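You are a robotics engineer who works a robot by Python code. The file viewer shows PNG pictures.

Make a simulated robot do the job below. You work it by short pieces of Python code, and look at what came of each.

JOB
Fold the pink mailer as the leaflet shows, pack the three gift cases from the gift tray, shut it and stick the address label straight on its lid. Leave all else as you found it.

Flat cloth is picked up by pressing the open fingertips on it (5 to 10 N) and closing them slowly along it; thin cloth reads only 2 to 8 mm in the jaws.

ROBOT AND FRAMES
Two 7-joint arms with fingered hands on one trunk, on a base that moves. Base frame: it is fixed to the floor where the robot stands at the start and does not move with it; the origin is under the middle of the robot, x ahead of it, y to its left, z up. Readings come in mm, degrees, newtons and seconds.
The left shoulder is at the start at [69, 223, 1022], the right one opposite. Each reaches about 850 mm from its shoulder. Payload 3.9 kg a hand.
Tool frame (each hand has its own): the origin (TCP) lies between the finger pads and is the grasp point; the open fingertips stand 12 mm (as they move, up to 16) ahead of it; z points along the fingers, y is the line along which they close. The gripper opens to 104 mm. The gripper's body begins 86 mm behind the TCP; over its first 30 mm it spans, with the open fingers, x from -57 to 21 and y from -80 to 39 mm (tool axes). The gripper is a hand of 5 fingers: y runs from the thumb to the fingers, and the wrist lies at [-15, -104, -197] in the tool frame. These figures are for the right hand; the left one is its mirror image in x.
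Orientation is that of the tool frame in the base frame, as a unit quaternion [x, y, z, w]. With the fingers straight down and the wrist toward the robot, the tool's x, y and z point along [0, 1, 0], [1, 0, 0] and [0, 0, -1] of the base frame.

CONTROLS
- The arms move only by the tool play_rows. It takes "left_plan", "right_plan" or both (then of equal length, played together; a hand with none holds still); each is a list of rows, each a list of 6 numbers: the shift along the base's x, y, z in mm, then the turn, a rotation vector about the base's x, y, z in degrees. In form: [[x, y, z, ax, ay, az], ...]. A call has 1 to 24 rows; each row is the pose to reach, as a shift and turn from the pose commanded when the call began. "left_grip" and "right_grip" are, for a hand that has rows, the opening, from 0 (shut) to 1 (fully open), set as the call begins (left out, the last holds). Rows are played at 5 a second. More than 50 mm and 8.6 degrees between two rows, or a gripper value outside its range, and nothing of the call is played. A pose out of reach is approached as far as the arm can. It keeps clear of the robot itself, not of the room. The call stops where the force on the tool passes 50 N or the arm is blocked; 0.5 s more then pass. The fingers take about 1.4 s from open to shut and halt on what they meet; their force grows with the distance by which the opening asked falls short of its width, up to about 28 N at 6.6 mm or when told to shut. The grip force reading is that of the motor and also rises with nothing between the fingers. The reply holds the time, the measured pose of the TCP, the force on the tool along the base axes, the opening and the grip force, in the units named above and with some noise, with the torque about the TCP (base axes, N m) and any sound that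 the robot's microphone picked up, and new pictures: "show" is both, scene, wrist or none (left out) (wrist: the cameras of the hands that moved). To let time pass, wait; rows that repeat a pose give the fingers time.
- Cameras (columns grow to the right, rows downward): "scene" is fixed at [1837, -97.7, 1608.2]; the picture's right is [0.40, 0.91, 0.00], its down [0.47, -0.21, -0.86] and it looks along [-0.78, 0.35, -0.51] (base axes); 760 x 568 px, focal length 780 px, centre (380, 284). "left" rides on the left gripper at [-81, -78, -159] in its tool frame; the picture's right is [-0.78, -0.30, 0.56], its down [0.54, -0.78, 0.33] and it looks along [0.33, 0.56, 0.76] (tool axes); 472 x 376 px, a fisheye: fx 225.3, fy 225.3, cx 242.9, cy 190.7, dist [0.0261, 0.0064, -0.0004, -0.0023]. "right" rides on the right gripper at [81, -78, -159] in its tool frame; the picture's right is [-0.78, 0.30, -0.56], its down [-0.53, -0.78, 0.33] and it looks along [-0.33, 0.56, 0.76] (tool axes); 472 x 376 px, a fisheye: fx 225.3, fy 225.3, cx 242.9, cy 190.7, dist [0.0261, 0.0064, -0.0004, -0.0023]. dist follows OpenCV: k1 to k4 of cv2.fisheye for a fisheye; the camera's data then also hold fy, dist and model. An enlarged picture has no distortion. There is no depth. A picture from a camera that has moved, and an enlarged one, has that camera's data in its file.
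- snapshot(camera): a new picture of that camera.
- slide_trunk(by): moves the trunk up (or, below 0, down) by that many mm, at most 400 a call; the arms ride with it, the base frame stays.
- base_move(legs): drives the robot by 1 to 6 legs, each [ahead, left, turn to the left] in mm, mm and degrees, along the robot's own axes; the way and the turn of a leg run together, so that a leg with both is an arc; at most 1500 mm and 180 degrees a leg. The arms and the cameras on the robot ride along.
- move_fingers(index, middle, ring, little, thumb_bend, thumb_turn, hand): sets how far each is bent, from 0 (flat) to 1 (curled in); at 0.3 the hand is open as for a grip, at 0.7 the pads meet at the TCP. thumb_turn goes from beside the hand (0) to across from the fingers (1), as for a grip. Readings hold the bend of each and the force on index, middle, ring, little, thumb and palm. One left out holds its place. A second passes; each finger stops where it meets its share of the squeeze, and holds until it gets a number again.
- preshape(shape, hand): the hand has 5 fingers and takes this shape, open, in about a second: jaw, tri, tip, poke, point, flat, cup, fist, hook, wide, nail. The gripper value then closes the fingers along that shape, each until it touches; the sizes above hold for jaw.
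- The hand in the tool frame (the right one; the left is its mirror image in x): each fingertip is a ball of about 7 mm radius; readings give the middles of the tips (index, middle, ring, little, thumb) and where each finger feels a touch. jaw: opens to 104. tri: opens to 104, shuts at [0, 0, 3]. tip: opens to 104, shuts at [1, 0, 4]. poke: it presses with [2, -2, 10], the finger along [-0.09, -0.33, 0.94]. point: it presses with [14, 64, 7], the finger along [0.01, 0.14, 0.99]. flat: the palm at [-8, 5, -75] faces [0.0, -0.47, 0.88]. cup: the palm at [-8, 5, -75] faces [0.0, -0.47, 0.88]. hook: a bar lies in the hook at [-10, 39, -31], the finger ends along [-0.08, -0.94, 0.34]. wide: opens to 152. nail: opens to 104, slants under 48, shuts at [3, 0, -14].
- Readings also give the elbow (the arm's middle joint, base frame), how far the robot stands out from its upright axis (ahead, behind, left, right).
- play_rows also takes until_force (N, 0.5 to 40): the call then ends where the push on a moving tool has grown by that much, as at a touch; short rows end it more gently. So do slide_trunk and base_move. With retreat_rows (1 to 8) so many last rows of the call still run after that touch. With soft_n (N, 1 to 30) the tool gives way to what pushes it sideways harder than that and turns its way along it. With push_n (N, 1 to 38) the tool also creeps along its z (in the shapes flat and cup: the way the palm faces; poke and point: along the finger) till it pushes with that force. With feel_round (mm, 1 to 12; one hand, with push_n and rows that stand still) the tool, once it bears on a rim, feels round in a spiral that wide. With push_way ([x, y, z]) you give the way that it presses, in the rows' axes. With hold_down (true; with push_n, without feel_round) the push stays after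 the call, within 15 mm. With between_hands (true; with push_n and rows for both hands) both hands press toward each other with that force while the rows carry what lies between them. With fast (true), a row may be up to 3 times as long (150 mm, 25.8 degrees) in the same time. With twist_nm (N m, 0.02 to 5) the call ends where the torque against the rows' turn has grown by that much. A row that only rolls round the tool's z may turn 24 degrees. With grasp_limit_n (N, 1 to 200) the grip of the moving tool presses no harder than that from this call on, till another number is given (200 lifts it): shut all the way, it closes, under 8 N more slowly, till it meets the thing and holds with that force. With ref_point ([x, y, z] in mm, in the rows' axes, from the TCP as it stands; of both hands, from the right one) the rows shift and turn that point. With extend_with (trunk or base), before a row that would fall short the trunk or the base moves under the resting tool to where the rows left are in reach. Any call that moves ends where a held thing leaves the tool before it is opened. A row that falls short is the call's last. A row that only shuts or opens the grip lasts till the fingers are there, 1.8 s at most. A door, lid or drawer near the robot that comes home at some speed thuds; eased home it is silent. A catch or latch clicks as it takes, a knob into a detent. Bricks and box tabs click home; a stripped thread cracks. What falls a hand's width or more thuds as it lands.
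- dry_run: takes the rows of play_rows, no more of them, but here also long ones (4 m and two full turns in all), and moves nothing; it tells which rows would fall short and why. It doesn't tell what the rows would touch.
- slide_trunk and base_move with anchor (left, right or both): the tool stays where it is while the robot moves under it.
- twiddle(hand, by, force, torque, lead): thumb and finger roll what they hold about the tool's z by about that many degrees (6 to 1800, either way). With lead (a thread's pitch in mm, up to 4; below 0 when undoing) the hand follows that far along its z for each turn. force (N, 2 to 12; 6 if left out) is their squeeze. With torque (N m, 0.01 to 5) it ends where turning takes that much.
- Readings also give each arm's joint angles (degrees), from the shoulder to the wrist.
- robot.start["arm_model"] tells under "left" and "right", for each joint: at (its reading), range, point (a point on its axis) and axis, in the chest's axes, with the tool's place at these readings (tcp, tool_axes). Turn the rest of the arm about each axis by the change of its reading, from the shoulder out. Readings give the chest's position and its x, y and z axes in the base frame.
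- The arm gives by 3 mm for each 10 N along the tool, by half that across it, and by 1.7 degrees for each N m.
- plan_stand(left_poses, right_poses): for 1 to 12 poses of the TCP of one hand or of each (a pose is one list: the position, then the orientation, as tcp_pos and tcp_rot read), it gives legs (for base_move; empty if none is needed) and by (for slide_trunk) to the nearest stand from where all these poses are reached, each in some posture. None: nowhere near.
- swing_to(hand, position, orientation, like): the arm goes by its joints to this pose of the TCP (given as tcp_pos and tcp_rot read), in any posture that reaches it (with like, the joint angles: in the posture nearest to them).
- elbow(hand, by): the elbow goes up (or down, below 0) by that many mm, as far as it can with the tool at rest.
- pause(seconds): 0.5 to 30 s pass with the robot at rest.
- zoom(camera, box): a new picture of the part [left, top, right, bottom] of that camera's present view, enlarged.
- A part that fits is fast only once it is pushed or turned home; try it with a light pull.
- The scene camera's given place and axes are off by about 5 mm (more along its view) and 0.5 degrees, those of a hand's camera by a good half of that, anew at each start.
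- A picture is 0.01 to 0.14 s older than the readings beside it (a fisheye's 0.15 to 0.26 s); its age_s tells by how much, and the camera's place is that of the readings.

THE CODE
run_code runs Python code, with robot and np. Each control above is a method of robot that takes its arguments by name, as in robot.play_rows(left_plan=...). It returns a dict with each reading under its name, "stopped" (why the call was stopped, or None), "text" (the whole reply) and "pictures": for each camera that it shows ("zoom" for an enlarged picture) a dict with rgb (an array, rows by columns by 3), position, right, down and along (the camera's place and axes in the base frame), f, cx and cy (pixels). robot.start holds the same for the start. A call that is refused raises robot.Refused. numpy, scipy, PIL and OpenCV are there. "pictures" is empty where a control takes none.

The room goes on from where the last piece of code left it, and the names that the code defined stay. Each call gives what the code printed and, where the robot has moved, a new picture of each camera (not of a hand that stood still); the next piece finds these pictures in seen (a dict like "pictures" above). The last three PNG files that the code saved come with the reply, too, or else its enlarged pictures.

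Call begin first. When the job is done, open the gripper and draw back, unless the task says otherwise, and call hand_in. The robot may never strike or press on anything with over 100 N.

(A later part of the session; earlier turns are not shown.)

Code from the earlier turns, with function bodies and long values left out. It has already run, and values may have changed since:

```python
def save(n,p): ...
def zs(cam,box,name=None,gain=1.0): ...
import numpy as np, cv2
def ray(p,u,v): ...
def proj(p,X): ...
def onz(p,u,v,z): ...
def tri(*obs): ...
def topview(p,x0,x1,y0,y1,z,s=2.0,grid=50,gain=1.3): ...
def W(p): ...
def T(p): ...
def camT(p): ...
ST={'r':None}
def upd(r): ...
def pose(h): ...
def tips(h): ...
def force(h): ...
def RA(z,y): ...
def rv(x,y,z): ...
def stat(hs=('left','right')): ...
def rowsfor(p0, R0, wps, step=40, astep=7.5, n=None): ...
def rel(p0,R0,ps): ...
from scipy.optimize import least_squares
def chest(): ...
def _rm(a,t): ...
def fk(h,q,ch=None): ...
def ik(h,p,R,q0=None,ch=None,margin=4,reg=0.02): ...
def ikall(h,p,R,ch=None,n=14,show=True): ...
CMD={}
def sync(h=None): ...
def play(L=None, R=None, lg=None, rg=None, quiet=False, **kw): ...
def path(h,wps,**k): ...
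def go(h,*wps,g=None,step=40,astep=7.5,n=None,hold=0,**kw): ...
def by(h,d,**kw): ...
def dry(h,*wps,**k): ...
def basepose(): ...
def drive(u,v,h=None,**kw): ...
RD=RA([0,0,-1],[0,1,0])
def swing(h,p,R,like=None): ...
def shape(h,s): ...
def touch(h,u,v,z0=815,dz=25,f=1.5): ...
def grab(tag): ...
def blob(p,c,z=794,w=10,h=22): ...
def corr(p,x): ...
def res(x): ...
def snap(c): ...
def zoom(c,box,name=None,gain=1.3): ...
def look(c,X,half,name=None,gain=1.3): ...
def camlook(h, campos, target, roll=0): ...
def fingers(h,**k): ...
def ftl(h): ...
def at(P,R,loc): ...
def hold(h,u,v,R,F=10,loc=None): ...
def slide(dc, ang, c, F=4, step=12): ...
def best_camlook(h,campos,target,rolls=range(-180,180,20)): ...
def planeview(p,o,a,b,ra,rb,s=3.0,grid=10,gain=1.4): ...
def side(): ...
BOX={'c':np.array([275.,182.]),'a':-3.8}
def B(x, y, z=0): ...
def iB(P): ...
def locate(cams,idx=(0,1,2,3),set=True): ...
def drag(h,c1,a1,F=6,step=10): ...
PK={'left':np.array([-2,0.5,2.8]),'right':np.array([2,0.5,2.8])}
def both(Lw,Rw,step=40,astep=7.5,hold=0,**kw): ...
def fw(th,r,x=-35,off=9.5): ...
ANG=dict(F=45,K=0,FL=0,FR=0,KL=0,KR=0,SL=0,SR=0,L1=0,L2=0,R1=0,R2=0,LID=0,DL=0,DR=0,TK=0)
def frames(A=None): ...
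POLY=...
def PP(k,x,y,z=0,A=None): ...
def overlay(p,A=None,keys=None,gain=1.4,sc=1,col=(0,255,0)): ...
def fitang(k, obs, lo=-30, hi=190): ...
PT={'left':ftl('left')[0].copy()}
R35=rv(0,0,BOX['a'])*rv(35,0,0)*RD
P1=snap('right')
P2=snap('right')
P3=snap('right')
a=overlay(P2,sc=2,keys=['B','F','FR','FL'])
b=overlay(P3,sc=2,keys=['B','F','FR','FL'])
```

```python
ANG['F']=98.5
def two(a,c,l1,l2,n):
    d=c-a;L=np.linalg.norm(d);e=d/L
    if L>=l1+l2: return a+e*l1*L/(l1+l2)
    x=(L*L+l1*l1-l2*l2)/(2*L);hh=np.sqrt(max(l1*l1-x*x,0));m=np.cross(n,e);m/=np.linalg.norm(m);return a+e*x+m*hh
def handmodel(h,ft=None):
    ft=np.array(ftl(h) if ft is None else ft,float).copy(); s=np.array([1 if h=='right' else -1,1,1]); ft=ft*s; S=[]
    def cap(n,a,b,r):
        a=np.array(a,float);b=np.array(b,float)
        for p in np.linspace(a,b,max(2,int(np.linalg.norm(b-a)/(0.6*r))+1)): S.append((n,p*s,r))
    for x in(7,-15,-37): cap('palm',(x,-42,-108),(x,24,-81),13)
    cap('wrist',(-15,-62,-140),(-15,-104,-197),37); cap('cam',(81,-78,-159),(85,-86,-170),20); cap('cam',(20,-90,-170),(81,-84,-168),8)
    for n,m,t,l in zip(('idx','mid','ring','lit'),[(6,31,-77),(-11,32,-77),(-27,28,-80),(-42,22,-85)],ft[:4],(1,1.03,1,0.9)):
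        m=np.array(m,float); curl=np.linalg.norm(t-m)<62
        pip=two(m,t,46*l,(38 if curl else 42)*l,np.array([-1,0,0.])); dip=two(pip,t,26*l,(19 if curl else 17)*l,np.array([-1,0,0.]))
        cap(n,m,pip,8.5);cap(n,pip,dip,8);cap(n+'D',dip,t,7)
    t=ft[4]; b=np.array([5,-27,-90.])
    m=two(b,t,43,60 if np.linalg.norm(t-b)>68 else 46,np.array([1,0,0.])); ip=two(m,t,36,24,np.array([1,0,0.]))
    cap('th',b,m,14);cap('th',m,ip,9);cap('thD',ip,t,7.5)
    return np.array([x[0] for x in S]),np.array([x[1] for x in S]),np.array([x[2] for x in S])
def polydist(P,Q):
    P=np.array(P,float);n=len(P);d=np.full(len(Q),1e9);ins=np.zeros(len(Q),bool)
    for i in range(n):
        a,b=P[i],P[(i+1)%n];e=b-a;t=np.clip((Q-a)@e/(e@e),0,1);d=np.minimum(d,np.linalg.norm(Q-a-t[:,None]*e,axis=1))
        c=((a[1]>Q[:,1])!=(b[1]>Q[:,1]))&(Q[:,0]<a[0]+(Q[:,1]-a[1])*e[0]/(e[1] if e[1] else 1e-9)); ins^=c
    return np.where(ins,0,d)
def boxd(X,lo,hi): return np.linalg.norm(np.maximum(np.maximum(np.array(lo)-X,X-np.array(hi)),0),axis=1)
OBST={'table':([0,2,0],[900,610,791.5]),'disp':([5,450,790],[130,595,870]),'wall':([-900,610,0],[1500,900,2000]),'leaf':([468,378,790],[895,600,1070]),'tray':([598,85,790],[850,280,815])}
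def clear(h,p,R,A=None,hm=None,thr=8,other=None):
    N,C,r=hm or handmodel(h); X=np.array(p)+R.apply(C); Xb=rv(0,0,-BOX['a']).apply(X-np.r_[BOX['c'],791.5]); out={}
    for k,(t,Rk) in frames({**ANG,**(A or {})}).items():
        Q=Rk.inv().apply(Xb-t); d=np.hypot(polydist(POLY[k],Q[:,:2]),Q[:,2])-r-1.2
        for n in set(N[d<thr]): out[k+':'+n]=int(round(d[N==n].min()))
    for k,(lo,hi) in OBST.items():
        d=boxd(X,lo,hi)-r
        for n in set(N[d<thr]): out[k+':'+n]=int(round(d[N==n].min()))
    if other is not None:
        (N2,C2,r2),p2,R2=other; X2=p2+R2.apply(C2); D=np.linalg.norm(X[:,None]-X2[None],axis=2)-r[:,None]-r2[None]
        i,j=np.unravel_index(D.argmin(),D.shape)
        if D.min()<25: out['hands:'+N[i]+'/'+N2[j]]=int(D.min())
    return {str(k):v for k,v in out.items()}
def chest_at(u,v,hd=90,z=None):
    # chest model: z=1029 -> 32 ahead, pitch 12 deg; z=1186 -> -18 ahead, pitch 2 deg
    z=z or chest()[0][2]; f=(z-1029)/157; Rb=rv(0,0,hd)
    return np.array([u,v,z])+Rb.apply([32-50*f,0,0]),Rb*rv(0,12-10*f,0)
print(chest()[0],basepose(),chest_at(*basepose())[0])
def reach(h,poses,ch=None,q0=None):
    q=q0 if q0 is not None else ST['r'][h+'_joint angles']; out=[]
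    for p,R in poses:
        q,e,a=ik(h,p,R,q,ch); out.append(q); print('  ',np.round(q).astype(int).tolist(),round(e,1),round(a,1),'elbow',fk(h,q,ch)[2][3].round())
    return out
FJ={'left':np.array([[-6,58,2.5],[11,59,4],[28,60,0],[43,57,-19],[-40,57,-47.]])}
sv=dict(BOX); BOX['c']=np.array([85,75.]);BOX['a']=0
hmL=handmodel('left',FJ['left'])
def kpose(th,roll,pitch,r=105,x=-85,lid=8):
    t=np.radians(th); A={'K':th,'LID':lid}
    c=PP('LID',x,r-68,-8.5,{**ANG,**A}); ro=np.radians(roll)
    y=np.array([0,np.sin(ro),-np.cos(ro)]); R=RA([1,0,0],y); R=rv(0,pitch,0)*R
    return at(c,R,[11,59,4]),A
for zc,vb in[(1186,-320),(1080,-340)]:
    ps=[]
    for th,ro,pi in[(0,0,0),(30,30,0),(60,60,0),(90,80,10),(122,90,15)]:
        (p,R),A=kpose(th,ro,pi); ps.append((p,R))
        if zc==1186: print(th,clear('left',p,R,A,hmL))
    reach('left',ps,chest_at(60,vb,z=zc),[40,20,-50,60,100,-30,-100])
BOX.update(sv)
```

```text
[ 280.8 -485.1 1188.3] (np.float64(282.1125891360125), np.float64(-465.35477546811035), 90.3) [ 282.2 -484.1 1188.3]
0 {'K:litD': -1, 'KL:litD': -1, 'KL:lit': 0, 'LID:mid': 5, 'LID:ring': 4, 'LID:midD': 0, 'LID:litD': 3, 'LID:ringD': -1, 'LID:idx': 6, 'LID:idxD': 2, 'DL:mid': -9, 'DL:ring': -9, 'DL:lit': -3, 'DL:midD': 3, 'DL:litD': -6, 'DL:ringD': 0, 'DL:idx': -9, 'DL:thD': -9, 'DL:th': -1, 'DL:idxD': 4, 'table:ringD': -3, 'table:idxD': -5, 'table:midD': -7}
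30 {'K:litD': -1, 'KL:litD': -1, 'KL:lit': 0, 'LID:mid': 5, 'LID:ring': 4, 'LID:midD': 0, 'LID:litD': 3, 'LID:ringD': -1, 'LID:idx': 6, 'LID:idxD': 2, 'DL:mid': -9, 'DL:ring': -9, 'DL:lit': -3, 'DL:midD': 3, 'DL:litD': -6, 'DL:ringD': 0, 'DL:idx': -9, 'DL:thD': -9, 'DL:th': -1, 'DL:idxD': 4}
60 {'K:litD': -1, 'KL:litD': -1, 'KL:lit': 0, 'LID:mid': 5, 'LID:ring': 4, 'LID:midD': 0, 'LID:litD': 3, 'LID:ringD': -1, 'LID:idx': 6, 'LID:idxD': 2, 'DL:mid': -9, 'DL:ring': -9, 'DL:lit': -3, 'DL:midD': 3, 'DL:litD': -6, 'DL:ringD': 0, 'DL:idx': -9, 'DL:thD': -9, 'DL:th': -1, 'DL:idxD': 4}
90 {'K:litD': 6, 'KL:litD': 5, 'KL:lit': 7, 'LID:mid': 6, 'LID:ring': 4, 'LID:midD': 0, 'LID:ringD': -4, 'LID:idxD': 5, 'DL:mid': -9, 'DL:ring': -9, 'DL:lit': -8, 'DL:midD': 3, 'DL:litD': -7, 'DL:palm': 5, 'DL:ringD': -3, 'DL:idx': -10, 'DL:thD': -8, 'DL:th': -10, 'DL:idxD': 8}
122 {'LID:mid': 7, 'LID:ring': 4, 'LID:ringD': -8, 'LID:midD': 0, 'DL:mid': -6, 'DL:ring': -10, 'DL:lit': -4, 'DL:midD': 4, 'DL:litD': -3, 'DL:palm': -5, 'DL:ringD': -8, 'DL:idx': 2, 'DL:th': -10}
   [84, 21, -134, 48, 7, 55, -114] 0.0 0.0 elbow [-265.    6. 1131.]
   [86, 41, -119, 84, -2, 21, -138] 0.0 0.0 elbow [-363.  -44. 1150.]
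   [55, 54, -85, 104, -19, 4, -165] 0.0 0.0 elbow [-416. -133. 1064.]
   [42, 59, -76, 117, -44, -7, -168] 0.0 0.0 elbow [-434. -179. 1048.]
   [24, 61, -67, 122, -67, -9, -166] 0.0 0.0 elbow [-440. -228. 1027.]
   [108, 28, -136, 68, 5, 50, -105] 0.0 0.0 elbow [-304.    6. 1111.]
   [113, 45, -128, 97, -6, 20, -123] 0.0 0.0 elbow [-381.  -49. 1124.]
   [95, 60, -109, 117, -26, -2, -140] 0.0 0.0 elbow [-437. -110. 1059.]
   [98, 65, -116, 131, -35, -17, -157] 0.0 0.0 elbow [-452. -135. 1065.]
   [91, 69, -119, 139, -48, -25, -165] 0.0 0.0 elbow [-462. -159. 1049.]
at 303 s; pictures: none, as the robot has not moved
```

```python
sv=dict(BOX); BOX['c']=np.array([70,80.]);BOX['a']=0
FJ['left']=np.array([[-5.5,13,3.5],[11.5,13,4],[27,14,0],[42,18,-12],[-40,57,-47.]])
hmL=handmodel('left',FJ['left'])
def kpose(th,roll,pitch,psi=28,r=100,x=-80,lid=5):
    A={'K':th,'LID':lid}
    c=PP('LID',x,r-68,-8.5,{**ANG,**A}) if r>68 else PP('K',x,r,-8.5,{**ANG,**A})
    ps=np.radians(psi); R=rv(0,0,BOX['a'])*rv(0,pitch,0)*rv(roll-90,0,0)*RA([np.cos(ps),-np.sin(ps),0],[np.sin(ps),np.cos(ps),0])
    return at(c,R,FJ['left'][1]),A
for zc,ub,vb in[(1186,60,-330),(1100,60,-360)]:
    ps=[]
    for th,ro,pi,x in[(0,0,0,-92),(15,15,0,-85),(30,30,0,-80),(60,60,0,-80),(90,85,10,-80),(122,110,20,-80)]:
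        (p,R),A=kpose(th,ro,pi,x=x); ps.append((p,R))
        if zc==1186: print(th,clear('left',p,R,A,hmL),'wrist',(p+R.apply([15,-104,-197])).round())
    reach('left',ps,chest_at(ub,vb,z=zc),[90,20,-130,60,0,50,-110])
    reach('left',ps,chest_at(ub,vb,z=zc),[60,20,-50,60,100,-50,-100])
BOX.update(sv)
```

```text
0 {'LID:ringD': 2, 'LID:idxD': 2, 'LID:midD': 0, 'DL:ringD': 2, 'DL:idxD': 3, 'DL:midD': 1} wrist [-254.  244.  796.]
15 {'LID:ringD': 2, 'LID:idxD': 2, 'LID:midD': 0, 'DL:ringD': 5, 'DL:idxD': 7, 'DL:midD': 6} wrist [-247.  239.  821.]
30 {'LID:ringD': 2, 'LID:idxD': 2, 'LID:midD': 0} wrist [-242.  229.  844.]
60 {'LID:ringD': 2, 'LID:idxD': 2, 'LID:midD': 0} wrist [-242.  192.  879.]
90 {'K:litD': 7, 'LID:ringD': 0, 'LID:litD': 7, 'LID:idxD': 3, 'LID:midD': 0, 'DL:ringD': 6, 'DL:litD': 7} wrist [-239.  143.  931.]
122 {'K:litD': 7, 'KL:litD': 8, 'LID:ringD': 0, 'LID:litD': 6, 'LID:idxD': 5, 'LID:midD': 0, 'DL:ringD': 4, 'DL:litD': 6} wrist [-231.   91.  955.]
   [58, 11, -113, 7, 15, 82, -125] 23.2 7.4 elbow [-207.  -45.  999.]
   [59, 11, -106, 7, 10, 82, -139] 15.0 4.8 elbow [-204.  -39. 1006.]
   [60, 11, -102, 7, 8, 84, -153] 5.3 1.7 elbow [-203.  -36. 1011.]
   [48, 27, -55, 47, -34, 68, -168] 0.0 0.0 elbow [-294.  -88.  984.]
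   [29, 24, -20, 75, -73, 71, -168] 0.0 0.0 elbow [-288. -157.  925.]
   [20, 29, -19, 100, -90, 67, -168] 14.6 8.7 elbow [-317. -204.  917.]
   [57, 11, -101, 7, 3, 82, -125] 23.2 7.4 elbow [-207.  -45.  999.]
   [59, 11, -94, 7, -2, 82, -138] 15.0 4.8 elbow [-205.  -39. 1006.]
   [59, 11, -82, 7, -12, 84, -151] 5.3 1.7 elbow [-203.  -36. 1011.]
   [48, 27, -55, 47, -34, 68, -168] 0.0 0.0 elbow [-294.  -88.  984.]
   [29, 24, -20, 75, -73, 71, -168] 0.0 0.0 elbow [-288. -157.  925.]
   [20, 29, -19, 100, -90, 67, -168] 14.6 8.7 elbow [-317. -204.  917.]
   [71, 12, -113, 7, 15, 89, -120] 3.6 1.1 elbow [-210.  -28.  942.]
   [72, 11, -113, 6, 16, 90, -133] 3.6 1.1 elbow [-204.  -23.  950.]
   [74, 10, -113, 6, 17, 91, -147] 12.6 4.0 elbow [-201.  -19.  958.]
   [70, 39, -81, 64, -10, 57, -168] 0.0 0.0 elbow [-351.  -75.  974.]
   [56, 45, -55, 85, -42, 50, -168] 0.0 0.0 elbow [-382. -125.  942.]
   [30, 23, -9, 101, -87, 79, -168] 0.2 0.1 elbow [-289. -178.  825.]
   [71, 12, -118, 8, 20, 89, -120] 3.6 1.1 elbow [-210.  -28.  943.]
   [72, 10, -117, 6, 20, 90, -133] 3.6 1.1 elbow [-204.  -23.  950.]
   [74, 10, -117, 6, 22, 91, -147] 12.6 4.0 elbow [-202.  -19.  958.]
   [70, 39, -81, 64, -10, 57, -168] 0.0 0.0 elbow [-351.  -75.  974.]
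   [56, 45, -55, 85, -42, 50, -168] 0.0 0.0 elbow [-382. -125.  942.]
   [30, 23, -9, 101, -87, 79, -168] 0.2 0.1 elbow [-289. -178.  825.]
at 303 s; pictures: none, as the robot has not moved
```

```python
sv=dict(BOX); BOX['c']=np.array([70,75.]);BOX['a']=0
for zc,ub,vb,hd in[(1150,20,-315,90),(1150,-30,-315,80)]:
    ps=[]
    for th,ro,pi,x in[(0,15,0,-92),(15,25,0,-85),(30,35,0,-80),(60,55,5,-80),(90,75,15,-80),(122,100,25,-80)]:
        (p,R),A=kpose(th,ro,pi,x=x,psi=22); ps.append((p,R))
        if ub==20: print(th,clear('left',p,R,A,hmL),'wrist',(p+R.apply([15,-104,-197])).round())
    ch=chest_at(ub,vb,hd,z=zc)
    reach('left',ps,ch,[60,20,-20,40,100,-80,50])
    for yaw,roll,tilt in[(90,20,0),(80,25,10),(70,25,10)]:
        R=rv(roll,0,0)*rv(0,0,yaw)*rv(tilt,0,0)*RD; p,R=at(B(20,-12,9.5),R,PK['right'])
        print('R',yaw,roll,tilt,clear('right',p,R,{'K':122,'LID':5}))
        reach('right',[(p,R)],ch)
BOX.update(sv)
```

```text
0 {'LID:ringD': 5, 'LID:idxD': -2, 'LID:midD': 0, 'DL:ringD': 5, 'DL:idxD': -1, 'DL:midD': 1, 'DL:th': 2} wrist [-252.  230.  818.]
15 {'LID:ringD': 4, 'LID:idxD': -1, 'LID:midD': 0, 'DL:ringD': 7, 'DL:idxD': 5, 'DL:midD': 6, 'DL:th': 2} wrist [-245.  223.  842.]
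30 {'LID:ringD': 3, 'LID:idxD': 0, 'LID:midD': 0, 'DL:th': 2} wrist [-240.  210.  864.]
60 {'K:litD': 5, 'KL:litD': 8, 'LID:ringD': 0, 'LID:litD': 5, 'LID:idxD': 3, 'LID:midD': 0, 'DL:ringD': 6, 'DL:litD': 5, 'DL:th': 2} wrist [-238.  168.  913.]
90 {'K:litD': 1, 'KL:litD': 2, 'LID:ringD': -3, 'LID:litD': 1, 'LID:idxD': 6, 'LID:midD': 0, 'DL:ringD': 3, 'DL:litD': 0, 'DL:th': 6} wrist [-231.  114.  958.]
122 {'K:litD': 3, 'KL:litD': 4, 'LID:ringD': -3, 'LID:litD': 3, 'LID:idxD': 7, 'LID:midD': 0, 'DL:ringD': 1, 'DL:litD': 1} wrist [-223.   61.  970.]
   [46, 11, -23, 35, 102, -79, 60] 0.0 0.0 elbow [-260.  -56.  920.]
   [42, 13, -21, 47, 101, -76, 59] 0.0 0.0 elbow [-269.  -72.  906.]
   [38, 14, -20, 58, 101, -73, 55] 0.0 0.0 elbow [-277.  -90.  895.]
   [31, 19, -19, 80, 96, -67, 50] 0.0 0.0 elbow [-302. -127.  878.]
   [25, 24, -19, 98, 88, -64, 44] 0.0 0.0 elbow [-331. -159.  873.]
   [19, 29, -20, 111, 83, -61, 26] 0.0 0.0 elbow [-355. -194.  872.]
R 90 20 0 {'B:idxD': 3, 'F:palm': 8, 'F:th': 3, 'LID:ring': 2, 'LID:lit': -10, 'LID:litD': -1, 'LID:palm': -14, 'LID:wrist': -32, 'TK:wrist': -34, 'DR:wrist': -25, 'table:idxD': 6}
   [28, 36, -43, 123, 52, -69, -41] 0.0 0.0 elbow [ 427. -162.  903.]
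R 80 25 10 {'B:idxD': 1, 'F:idx': 6, 'F:palm': 4, 'F:th': -11, 'LID:ring': 6, 'LID:wrist': -1, 'LID:palm': -7, 'LID:lit': -8, 'TK:wrist': 4, 'DR:wrist': -3, 'DR:palm': 4, 'table:idxD': 3}
   [11, 36, -30, 125, 52, -55, -49] 0.0 0.0 elbow [ 427. -234.  879.]
R 70 25 10 {'B:idxD': 0, 'F:palm': 4, 'F:th': -14, 'LID:ring': 5, 'LID:palm': -7, 'LID:lit': -7, 'table:idxD': 2}
   [2, 28, -22, 128, 44, -55, -46] 0.0 0.0 elbow [ 389. -277.  853.]
   [34, 19, -19, 54, 104, -71, 69] 0.0 0.0 elbow [-312.  -59.  887.]
   [32, 20, -18, 62, 102, -68, 65] 0.0 0.0 elbow [-318.  -69.  882.]
   [29, 20, -17, 71, 101, -64, 61] 0.0 0.0 elbow [-325.  -81.  876.]
   [23, 24, -15, 90, 94, -59, 56] 0.0 0.0 elbow [-352. -110.  870.]
   [18, 29, -16, 107, 83, -55, 52] 0.0 0.0 elbow [-382. -134.  873.]
   [12, 34, -19, 119, 76, -52, 36] 0.0 0.0 elbow [-410. -160.  879.]
R 90 20 0 {'B:idxD': 3, 'F:palm': 8, 'F:th': 3, 'LID:ring': 2, 'LID:lit': -10, 'LID:litD': -1, 'LID:palm': -14, 'LID:wrist': -32, 'TK:wrist': -34, 'DR:wrist': -25, 'table:idxD': 6}
   [35, 35, -47, 116, 62, -69, -51] 0.0 0.0 elbow [ 394. -203.  915.]
R 80 25 10 {'B:idxD': 1, 'F:idx': 6, 'F:palm': 4, 'F:th': -11, 'LID:ring': 6, 'LID:wrist': -1, 'LID:palm': -7, 'LID:lit': -8, 'TK:wrist': 4, 'DR:wrist': -3, 'DR:palm': 4, 'table:idxD': 3}
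   [22, 37, -38, 118, 65, -54, -58] 0.0 0.0 elbow [ 400. -262.  897.]
R 70 25 10 {'B:idxD': 0, 'F:palm': 4, 'F:th': -14, 'LID:ring': 5, 'LID:palm': -7, 'LID:lit': -7, 'table:idxD': 2}
   [14, 34, -32, 121, 57, -52, -52] 0.0 0.0 elbow [ 378. -292.  876.]
at 303 s; pictures: none, as the robot has not moved
```

```python
sv=dict(BOX); BOX['c']=np.array([70,75.]);BOX['a']=0
SH={'poke':np.array([[2,0.5,2.8],[-9,-4,-47],[-25,-7,-55.5],[-37,-8,-61],[6,-2.8,-41]]),
    'point':np.array([[14,61,3],[-10,-7.6,-57],[-25,-10.6,-62.7],[-35,-12.8,-63],[18.6,31,-27]])}
def shp(h,s): return SH[s]*[1 if h=='right' else -1,1,1]
import itertools
for s in('poke','point'):
    hm=handmodel('right',shp('right',s)); res_=[]
    for x,y,yaw,tilt,roll in itertools.product([20,50],[-35,-20],[75,90],[10,25,40],[0,10,20]):
        R=rv(roll,0,0)*rv(0,0,yaw)*rv(tilt,0,0)*RD; p,R=at(B(x,y,9.5),R,shp('right',s)[0])
        c=clear('right',p,R,{'K':122,'LID':5},hm,thr=20); c={k:v for k,v in c.items() if not(k.startswith(('B:','table:')) and 'idx' in k)}
        res_.append((min(c.values()),x,y,yaw,tilt,roll,{k:v for k,v in c.items() if v<8}))
    res_.sort(key=lambda a:-a[0])
    for a in res_[:6]: print(s,a)
BOX.update(sv)
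```

```text
poke (-5, 20, -20, 90, 40, 20, {'B:thD': 6, 'B:th': 2, 'F:palm': -5, 'F:idx': 1, 'F:th': 1, 'FR:wrist': -1, 'FR:palm': -4, 'FR:th': 2, 'LID:palm': -4, 'LID:lit': -5, 'DR:wrist': -4, 'DR:palm': -1, 'table:th': 5})
poke (-5, 50, -20, 90, 40, 20, {'B:thD': 6, 'B:th': 4, 'F:palm': -4, 'F:idx': 1, 'FR:palm': -4, 'FR:th': 1, 'SR:th': 2, 'LID:palm': -4, 'LID:lit': -5, 'DR:lit': -2, 'DR:palm': -3, 'table:th': 5})
poke (-6, 50, -35, 90, 40, 10, {'B:thD': 7, 'B:th': 5, 'F:palm': -2, 'F:idx': -2, 'FR:palm': -6, 'FR:th': -5, 'SR:th': 3, 'LID:palm': -3, 'LID:lit': -4, 'DR:lit': -1, 'DR:palm': -1, 'table:th': 6})
poke (-8, 20, -35, 90, 40, 10, {'B:thD': 7, 'B:th': 3, 'F:palm': -8, 'F:idx': -2, 'F:th': -5, 'FR:wrist': -2, 'FR:palm': -8, 'FR:th': -4, 'LID:palm': -3, 'LID:lit': -4, 'DR:wrist': -2, 'DR:palm': 3, 'table:th': 6})
poke (-10, 20, -35, 75, 10, 20, {'F:midD': 5, 'F:idx': -5, 'F:thD': -5, 'F:th': -10, 'LID:palm': 5, 'LID:lit': 4})
poke (-10, 50, -35, 75, 10, 20, {'F:mid': 7, 'F:midD': 5, 'F:idx': -9, 'F:thD': -5, 'F:th': -10, 'FR:th': -7, 'LID:palm': 5, 'LID:lit': 4})
point (-6, 20, -35, 90, 25, 10, {'B:th': 6, 'F:palm': 4, 'FR:palm': 4, 'SR:th': 3, 'LID:palm': -5, 'LID:lit': -6, 'DR:lit': -4, 'DR:palm': -5, 'DR:wrist': 3, 'table:th': 5})
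point (-6, 20, -20, 75, 25, 0, {'B:th': 4, 'F:palm': 6, 'K:lit': 6, 'FR:palm': -2, 'FR:th': 1, 'KR:lit': 7, 'SR:th': 2, 'LID:ring': 5, 'LID:palm': -5, 'LID:lit': -1, 'DR:ring': 6, 'DR:lit': -6, 'DR:palm': -5, 'table:th': 5})
point (-6, 50, -35, 90, 25, 10, {'FR:palm': 4, 'SR:th': 3, 'DR:palm': -5, 'DR:lit': -6, 'table:th': 5})
point (-6, 50, -35, 90, 25, 20, {'F:palm': 2, 'F:idx': 0, 'FR:palm': -6, 'FR:idx': -1, 'FR:th': 2, 'SR:th': 3, 'DR:palm': 2, 'DR:lit': 0, 'table:th': 6})
point (-6, 50, -20, 75, 25, 0, {'FR:palm': 5, 'FR:th': 2, 'SR:th': 2, 'DR:ring': 5, 'DR:palm': -5, 'DR:lit': -6, 'table:th': 5})
point (-6, 50, -20, 75, 25, 10, {'B:th': 7, 'F:palm': 6, 'FR:palm': -5, 'FR:th': -6, 'SR:th': -2, 'DR:palm': 1, 'DR:lit': 0, 'table:th': 1})
at 303 s; pictures: none, as the robot has not moved
```

```python
go('left',CMD['left'][0]+[0,-30,0],quiet=True)
go('left',([100,-60,930],rv(0,0,-10)*rv(15,0,0)*RD),quiet=True)
sync('right'); by('right',[0,0,110],step=15,quiet=True)
go('right',([350,50,930],RD),quiet=True); shape('right','jaw')
drive(130,-450)
upd(robot.pause(seconds=0.5))
PR=snap('right'); locate([PR],idx=(1,3),set=False); save('a',overlay(PR,sc=2)); save('b',overlay(zoom('scene',[130,270,440,500])))
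stat()
```

```text
base [ 131.5 -449.4   89.8] None [585.0, 366.0, 563.0, 382.0]
box [290.7  99.2  -3.7] res [ 0.3 -0.  -8.4  0. ]
L p [-48.  -45.  929.7] z [0.05, 0.25, -0.97] y [0.17, 0.95, 0.26] F [-0.   0.3 -0.3] open 96.1 ff [0.0, 0.0, 0.1, 0.0, 0.0, 0.1] q [33, 56, -48, 140, 19, -76, 58]
R p [202.   60.5 923.1] z [-0.0, -0.0, -1.0] y [0.0, 1.0, -0.0] F [ 0.5 -0.3 -0.2] open 96.1 ff [0.1, 0.0, 0.0, 0.0, 0.0, 0.0] q [48, 18, -46, 106, 20, -98, 49]
at 316 s; pictures: scene, right, left, a.png, b.png
```

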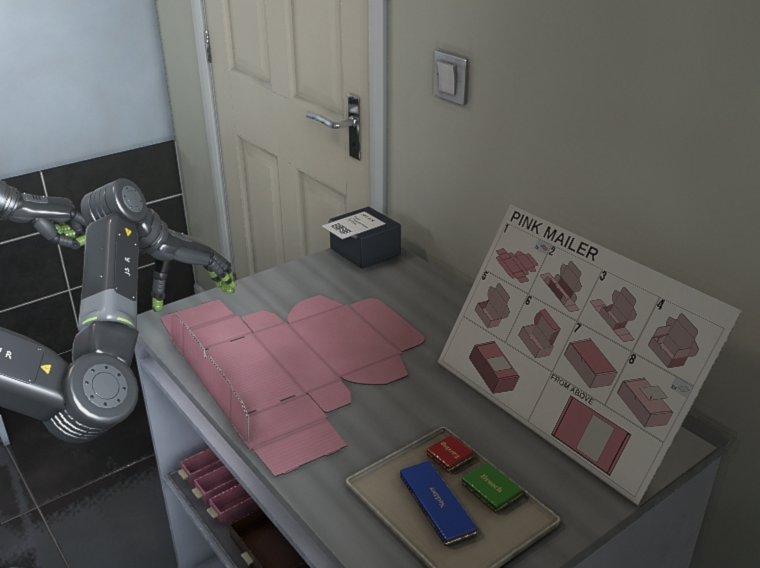

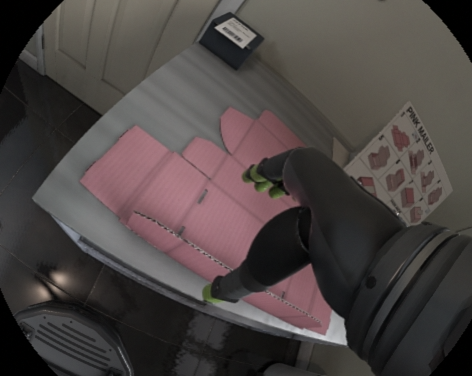

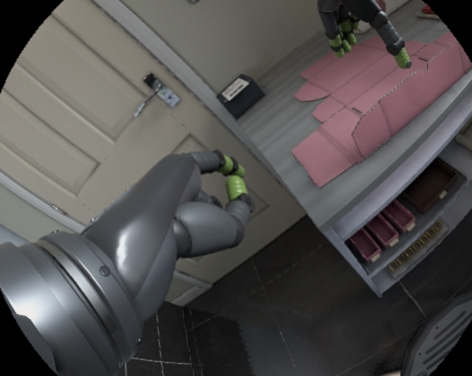

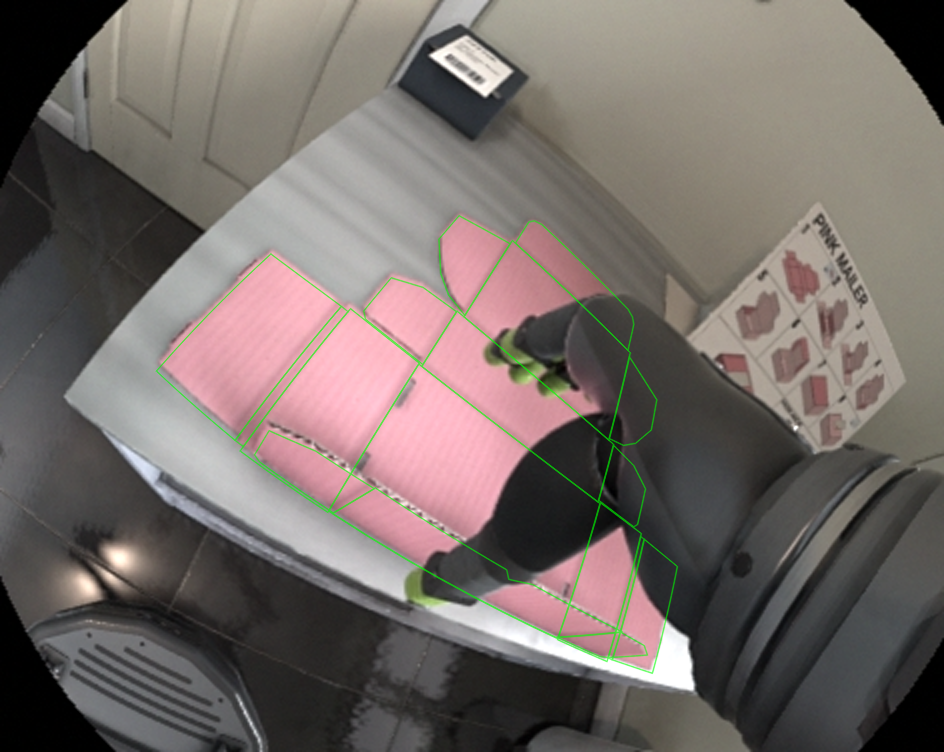

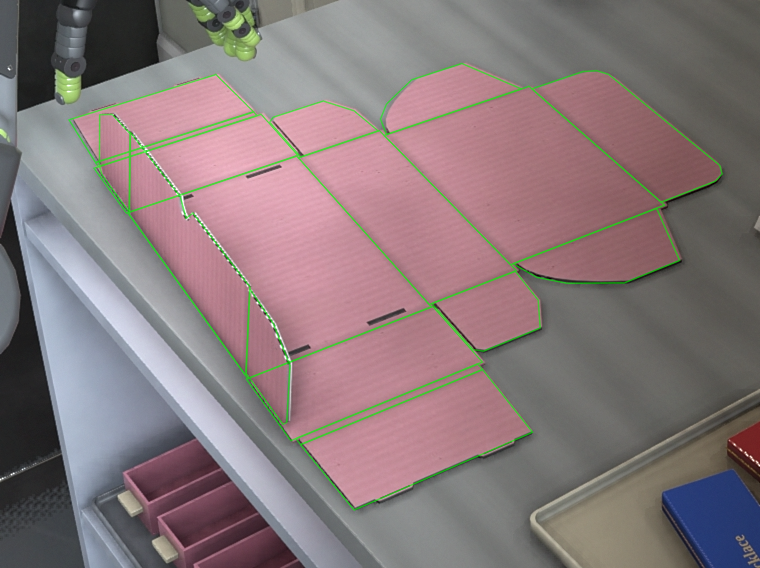

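```python
shape('right','tri')
Rg=rv(0,0,BOX['a'])*rv(-5,0,0)*RD
g=PP('F',-22,42)
go('right',(g+[0,0,70],Rg),g=0.4,quiet=True)
go('right',(g,Rg),step=15,quiet=True); print(ftl('right'))
r=go('right',g,g=0,hold=5,grasp_limit_n=12)
def carry(h,c1,a1,step=15,**kw):
    c0=np.r_[BOX['c'],0];a0=BOX['a'];c1=np.r_[c1,0];p,R=CMD[h]
    n=int(max(np.ceil(np.linalg.norm(c1-c0)/step),np.ceil(abs(a1-a0)/3),1))
    ps=[(c0+(c1-c0)*i/n+rv(0,0,(a1-a0)*i/n).apply(p-c0),rv(0,0,(a1-a0)*i/n)*R) for i in range(1,n+1)]
    r=play(**{h[0].upper():ps},**kw); BOX['c']=c1[:2];BOX['a']=a1; return r
carry('right',[200,88],0)
save('b',overlay(zoom('scene',[80,240,390,470])))
```

```text
[[  8.5  27.7   3.9]
 [ -8.8  27.    3.9]
 [-24.5  -7.5 -54.2]
 [-35.9  -8.  -61.9]
 [  0.8 -29.1   2.9]]
R p [310.   33.6 833.5] z [-0.0, -0.08, -1.0] y [0.09, 0.99, -0.08] F [-0.5  0.2 -0.5] open 1.1 ff [3.2, 7.3, 0.1, 0.0, 10.3, 0.0] q [34, 32, -40, 108, 22, -88, 48]
   right joints allow a turn about the tool's z of: [40.0, -210.0]
R p [224.2  27.5 833.7] z [-0.0, -0.08, -1.0] y [-0.0, 1.0, -0.08] F [-0.9 -0.5  1.9] open 0.5 ff [5.8, 5.4, 0.0, 0.0, 11.7, 0.0] q [36, 22, -46, 106, 17, -91, 49]
   right joints allow a turn about the tool's z of: [40.0, -210.0]
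at 326 s; pictures: scene, right, b.png
```

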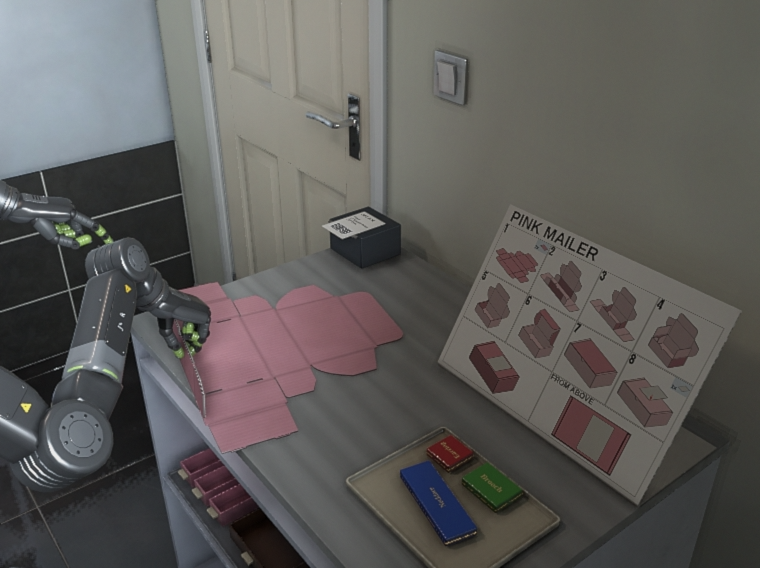

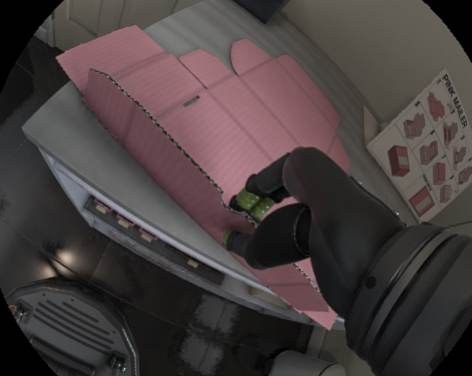

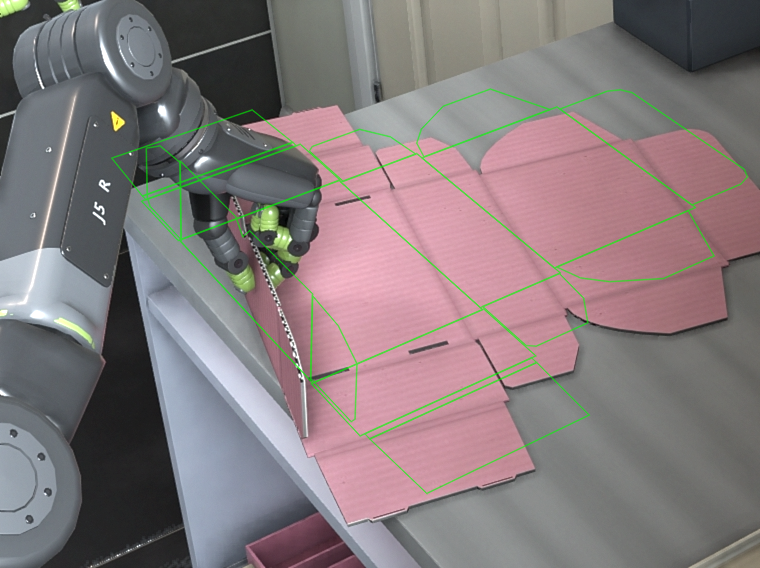

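```python
def fitbox(obs,angs=(),set=True):
    # obs: (cam,u,v,panel,x,y)
    sv=dict(BOX)
    def f(x):
        BOX['c']=x[:2];BOX['a']=x[2];A={**ANG,**dict(zip(angs,x[3:]))}
        return np.concatenate([proj(p,PP(k,a,b,0.5,A))[0]-[u,v] for p,u,v,k,a,b in obs])
    s=least_squares(f,np.r_[BOX['c'],BOX['a'],[ANG[k] for k in angs]]); print('fit',s.x,'res',s.fun)
    if set: BOX['c']=s.x[:2];BOX['a']=s.x[2];ANG.update(dict(zip(angs,s.x[3:])))
    else: BOX.update(sv)
Z=zoom('scene',[80,240,390,470])
fitbox([(Z,352,201,'B',-101,35),(Z,428,347,'B',101,35),(Z,330,372,'B',101,-35)])
shape('left','poke')
print(B(-215,80))
go('left',at(B(-215,85,70),RD,PK['left']))
go('left',at(B(-215,85,6.8),RD,PK['left']),step=12)
save('a',overlay(snap('left'),sc=2))
```

```text
fit [215.1  91.8 -13.1] res [-0.  -0.9  0.9 -0.7 -0.9  1.3]
[ 23.8 218.5 791.5]
L p [ 24.  221.9 864.8] z [-0.0, 0.0, -1.0] y [0.0, 1.0, 0.0] F [ 0.4 -1.  -0.7] open 0.0 ff [0.0, 0.0, 0.1, 0.1, 0.0, 0.0] q [62, 12, -53, 58, 28, -67, 37]
   left joints allow a turn about the tool's z of: [60.0, -50.0]
L p [ 24.  222.9 800.8] z [-0.0, 0.0, -1.0] y [0.0, 1.0, 0.0] F [-1.1  0.3  1.4] open 0.0 ff [1.5, 0.0, 0.0, 0.1, 0.0, 0.0] q [59, 10, -55, 51, 26, -57, 37]
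   left joints allow a turn about the tool's z of: [50.0, -50.0]
at 332 s; pictures: scene, left, a.png
```

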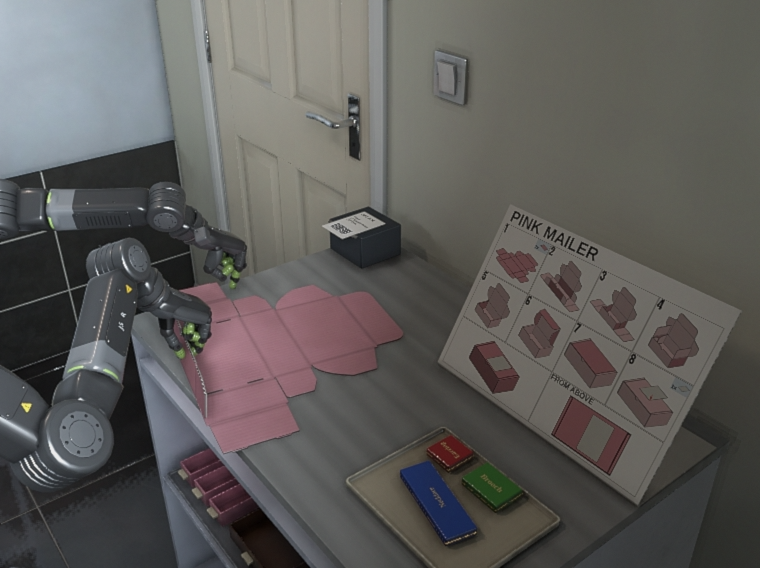

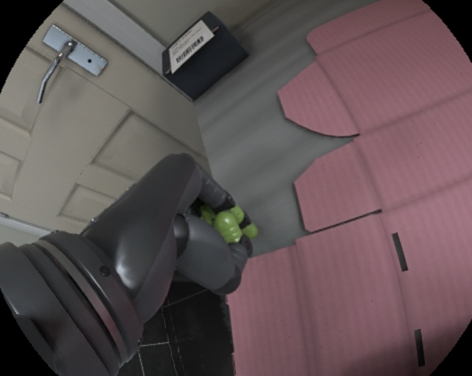

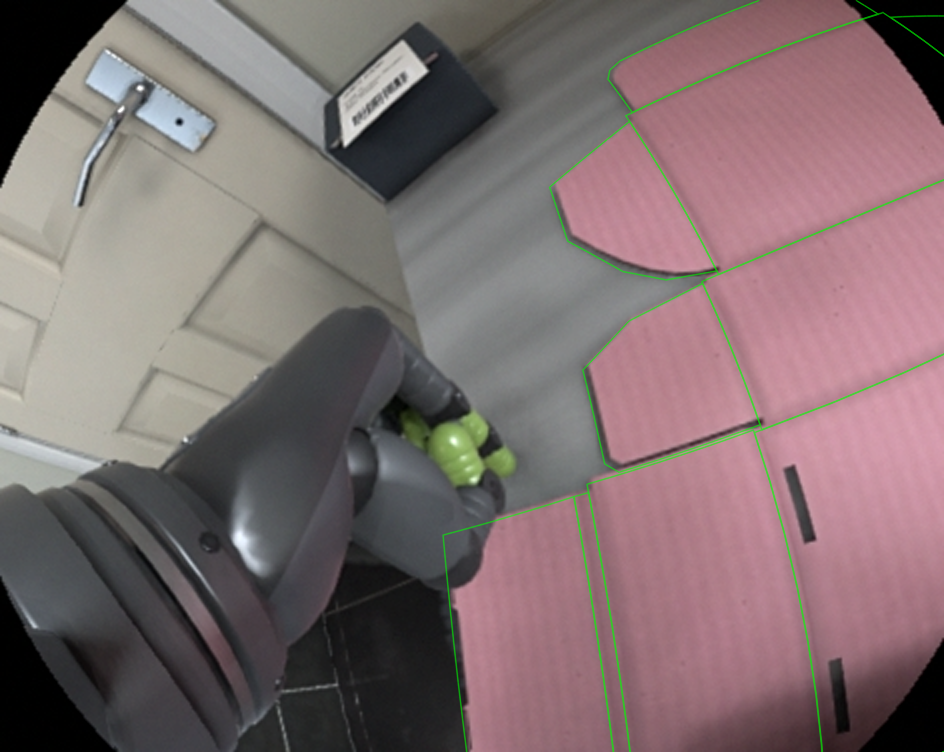

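```python
print(iB(pose('right')[0]))
go('left',at([-16,200,798.6],RD,PK['left']),at([-17,190,794],RD,PK['left']),at([-14,159,794],RD,PK['left']),step=8)
both([CMD['left'][0]+[-132,-9,0]],[CMD['right'][0]+[-132,-9,0]],step=12)
BOX['c']=np.array([70,79.]);BOX['a']=0
PL=snap('left'); locate([PL],idx=(0,1)); save('a',overlay(PL,sc=2)); save('b',overlay(zoom('scene',[60,220,370,450])))
```

```text
[ 23.7 -59.6  41.1]
L p [-16.7 162.6 801.3] z [-0.01, 0.01, -1.0] y [0.0, 1.0, 0.01] F [-5.2  6.4  5.9] open 0.0 ff [9.3, 0.1, 0.0, 0.0, 0.0, 0.0] q [50, 23, -54, 75, 24, -65, 43]
   left joints allow a turn about the tool's z of: [80.0, -90.0]
L p [-147.9  148.5  798. ] z [-0.0, 0.0, -1.0] y [0.0, 1.0, 0.0] F [-0.1 -0.3 -0.3] open 0.0 ff [0.0, 0.1, 0.0, 0.0, 0.1, 0.0] q [47, 39, -50, 78, 36, -57, 33]
R p [ 91.5  19.3 833.5] z [-0.0, -0.09, -1.0] y [-0.0, 1.0, -0.09] F [0.3 0.4 0. ] open 1.4 ff [2.9, 7.3, 0.0, 0.0, 10.1, 0.0] q [41, 3, -55, 94, 8, -95, 56]
   left joints allow a turn about the tool's z of: [80.0, -110.0] | right joints allow a turn about the tool's z of: [40.0, -150.0]
box [70.9 73.5 -6.2] res [ 0.  26.5 -0.  -0.1]
at 338 s; pictures: scene, right, left, a.png, b.png
```

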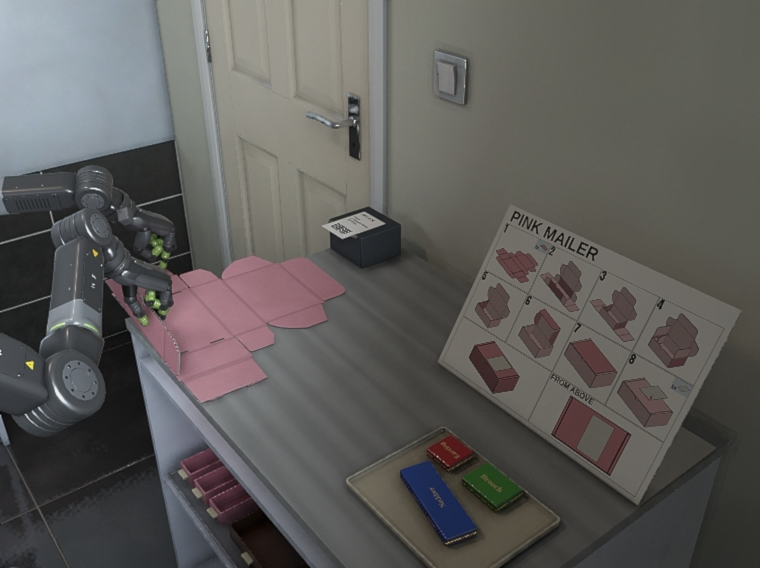

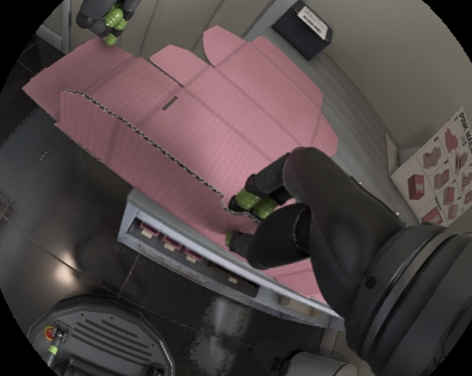

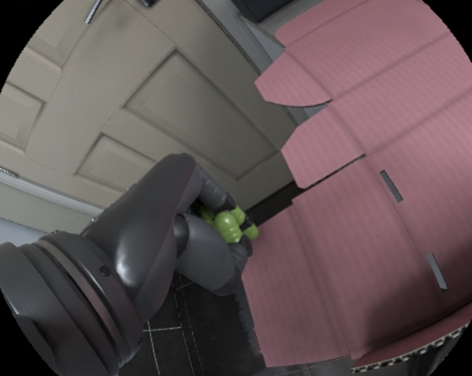

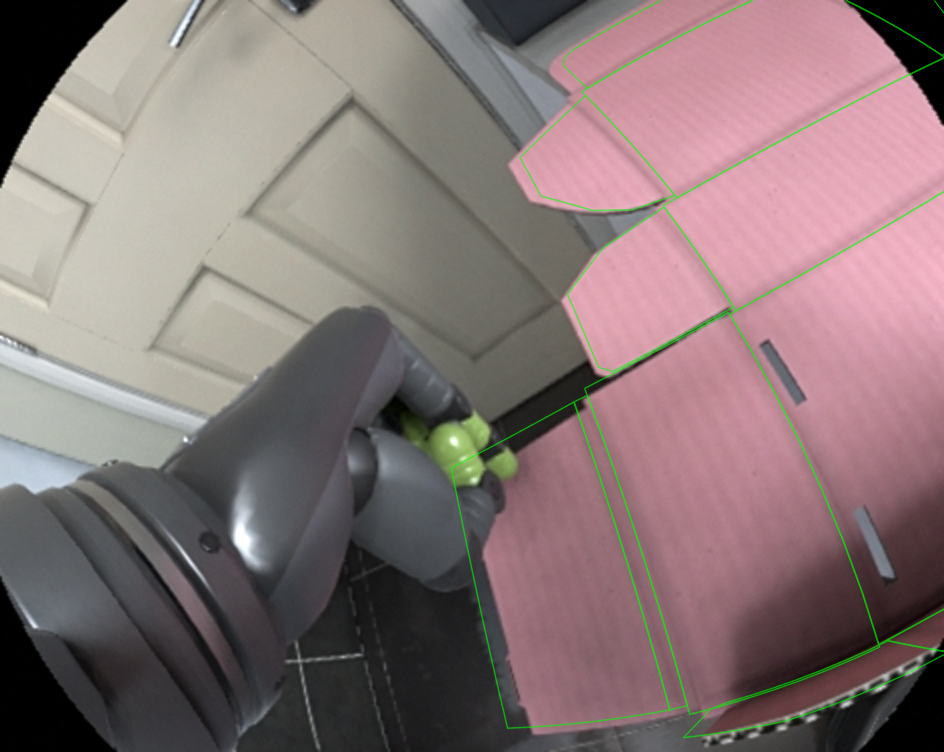

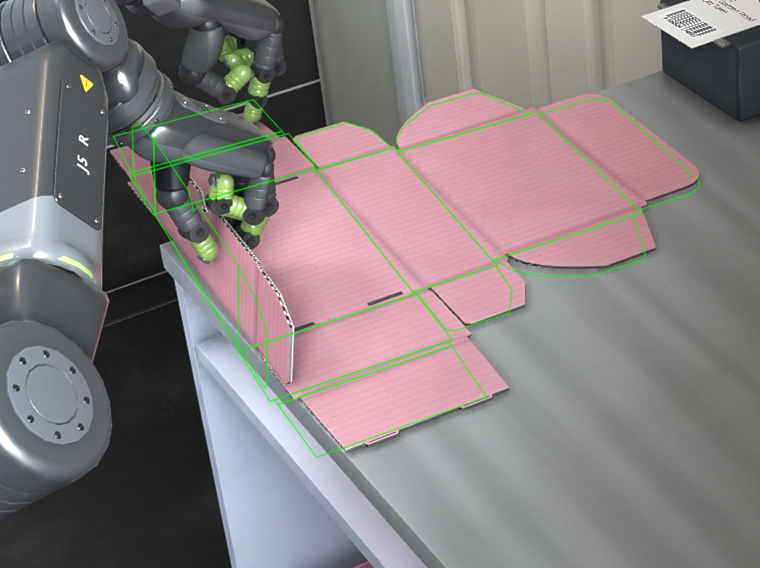

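```python
Z=zoom('scene',[60,220,370,450])
fitbox([(Z,385,298,'B',101,35),(PL,783/2,372/2,'B',-101,35),(PL,875/2,545/2,'B',-101,-35),(Z,509,388,'R2',-61,68)])
go('left',CMD['left'][0]+[0,15,5],CMD['left'][0]+[20,15,90],step=15,quiet=True); upd(robot.pause(seconds=0.5))
PL=snap('left'); save('a',overlay(PL,sc=2)); save('b',overlay(zoom('scene',[60,220,370,450])))
save('c',topview(PL,-200,200,-40,420,791.5,s=2,grid=20))
```

```text
fit [73.2 78.4 -3.4] res [-0.7  0.2 -0.1 -0.5  0.6 -0.3 -0.2 -1.1]
at 341 s; pictures: scene, left, a.png, b.png, c.png
```

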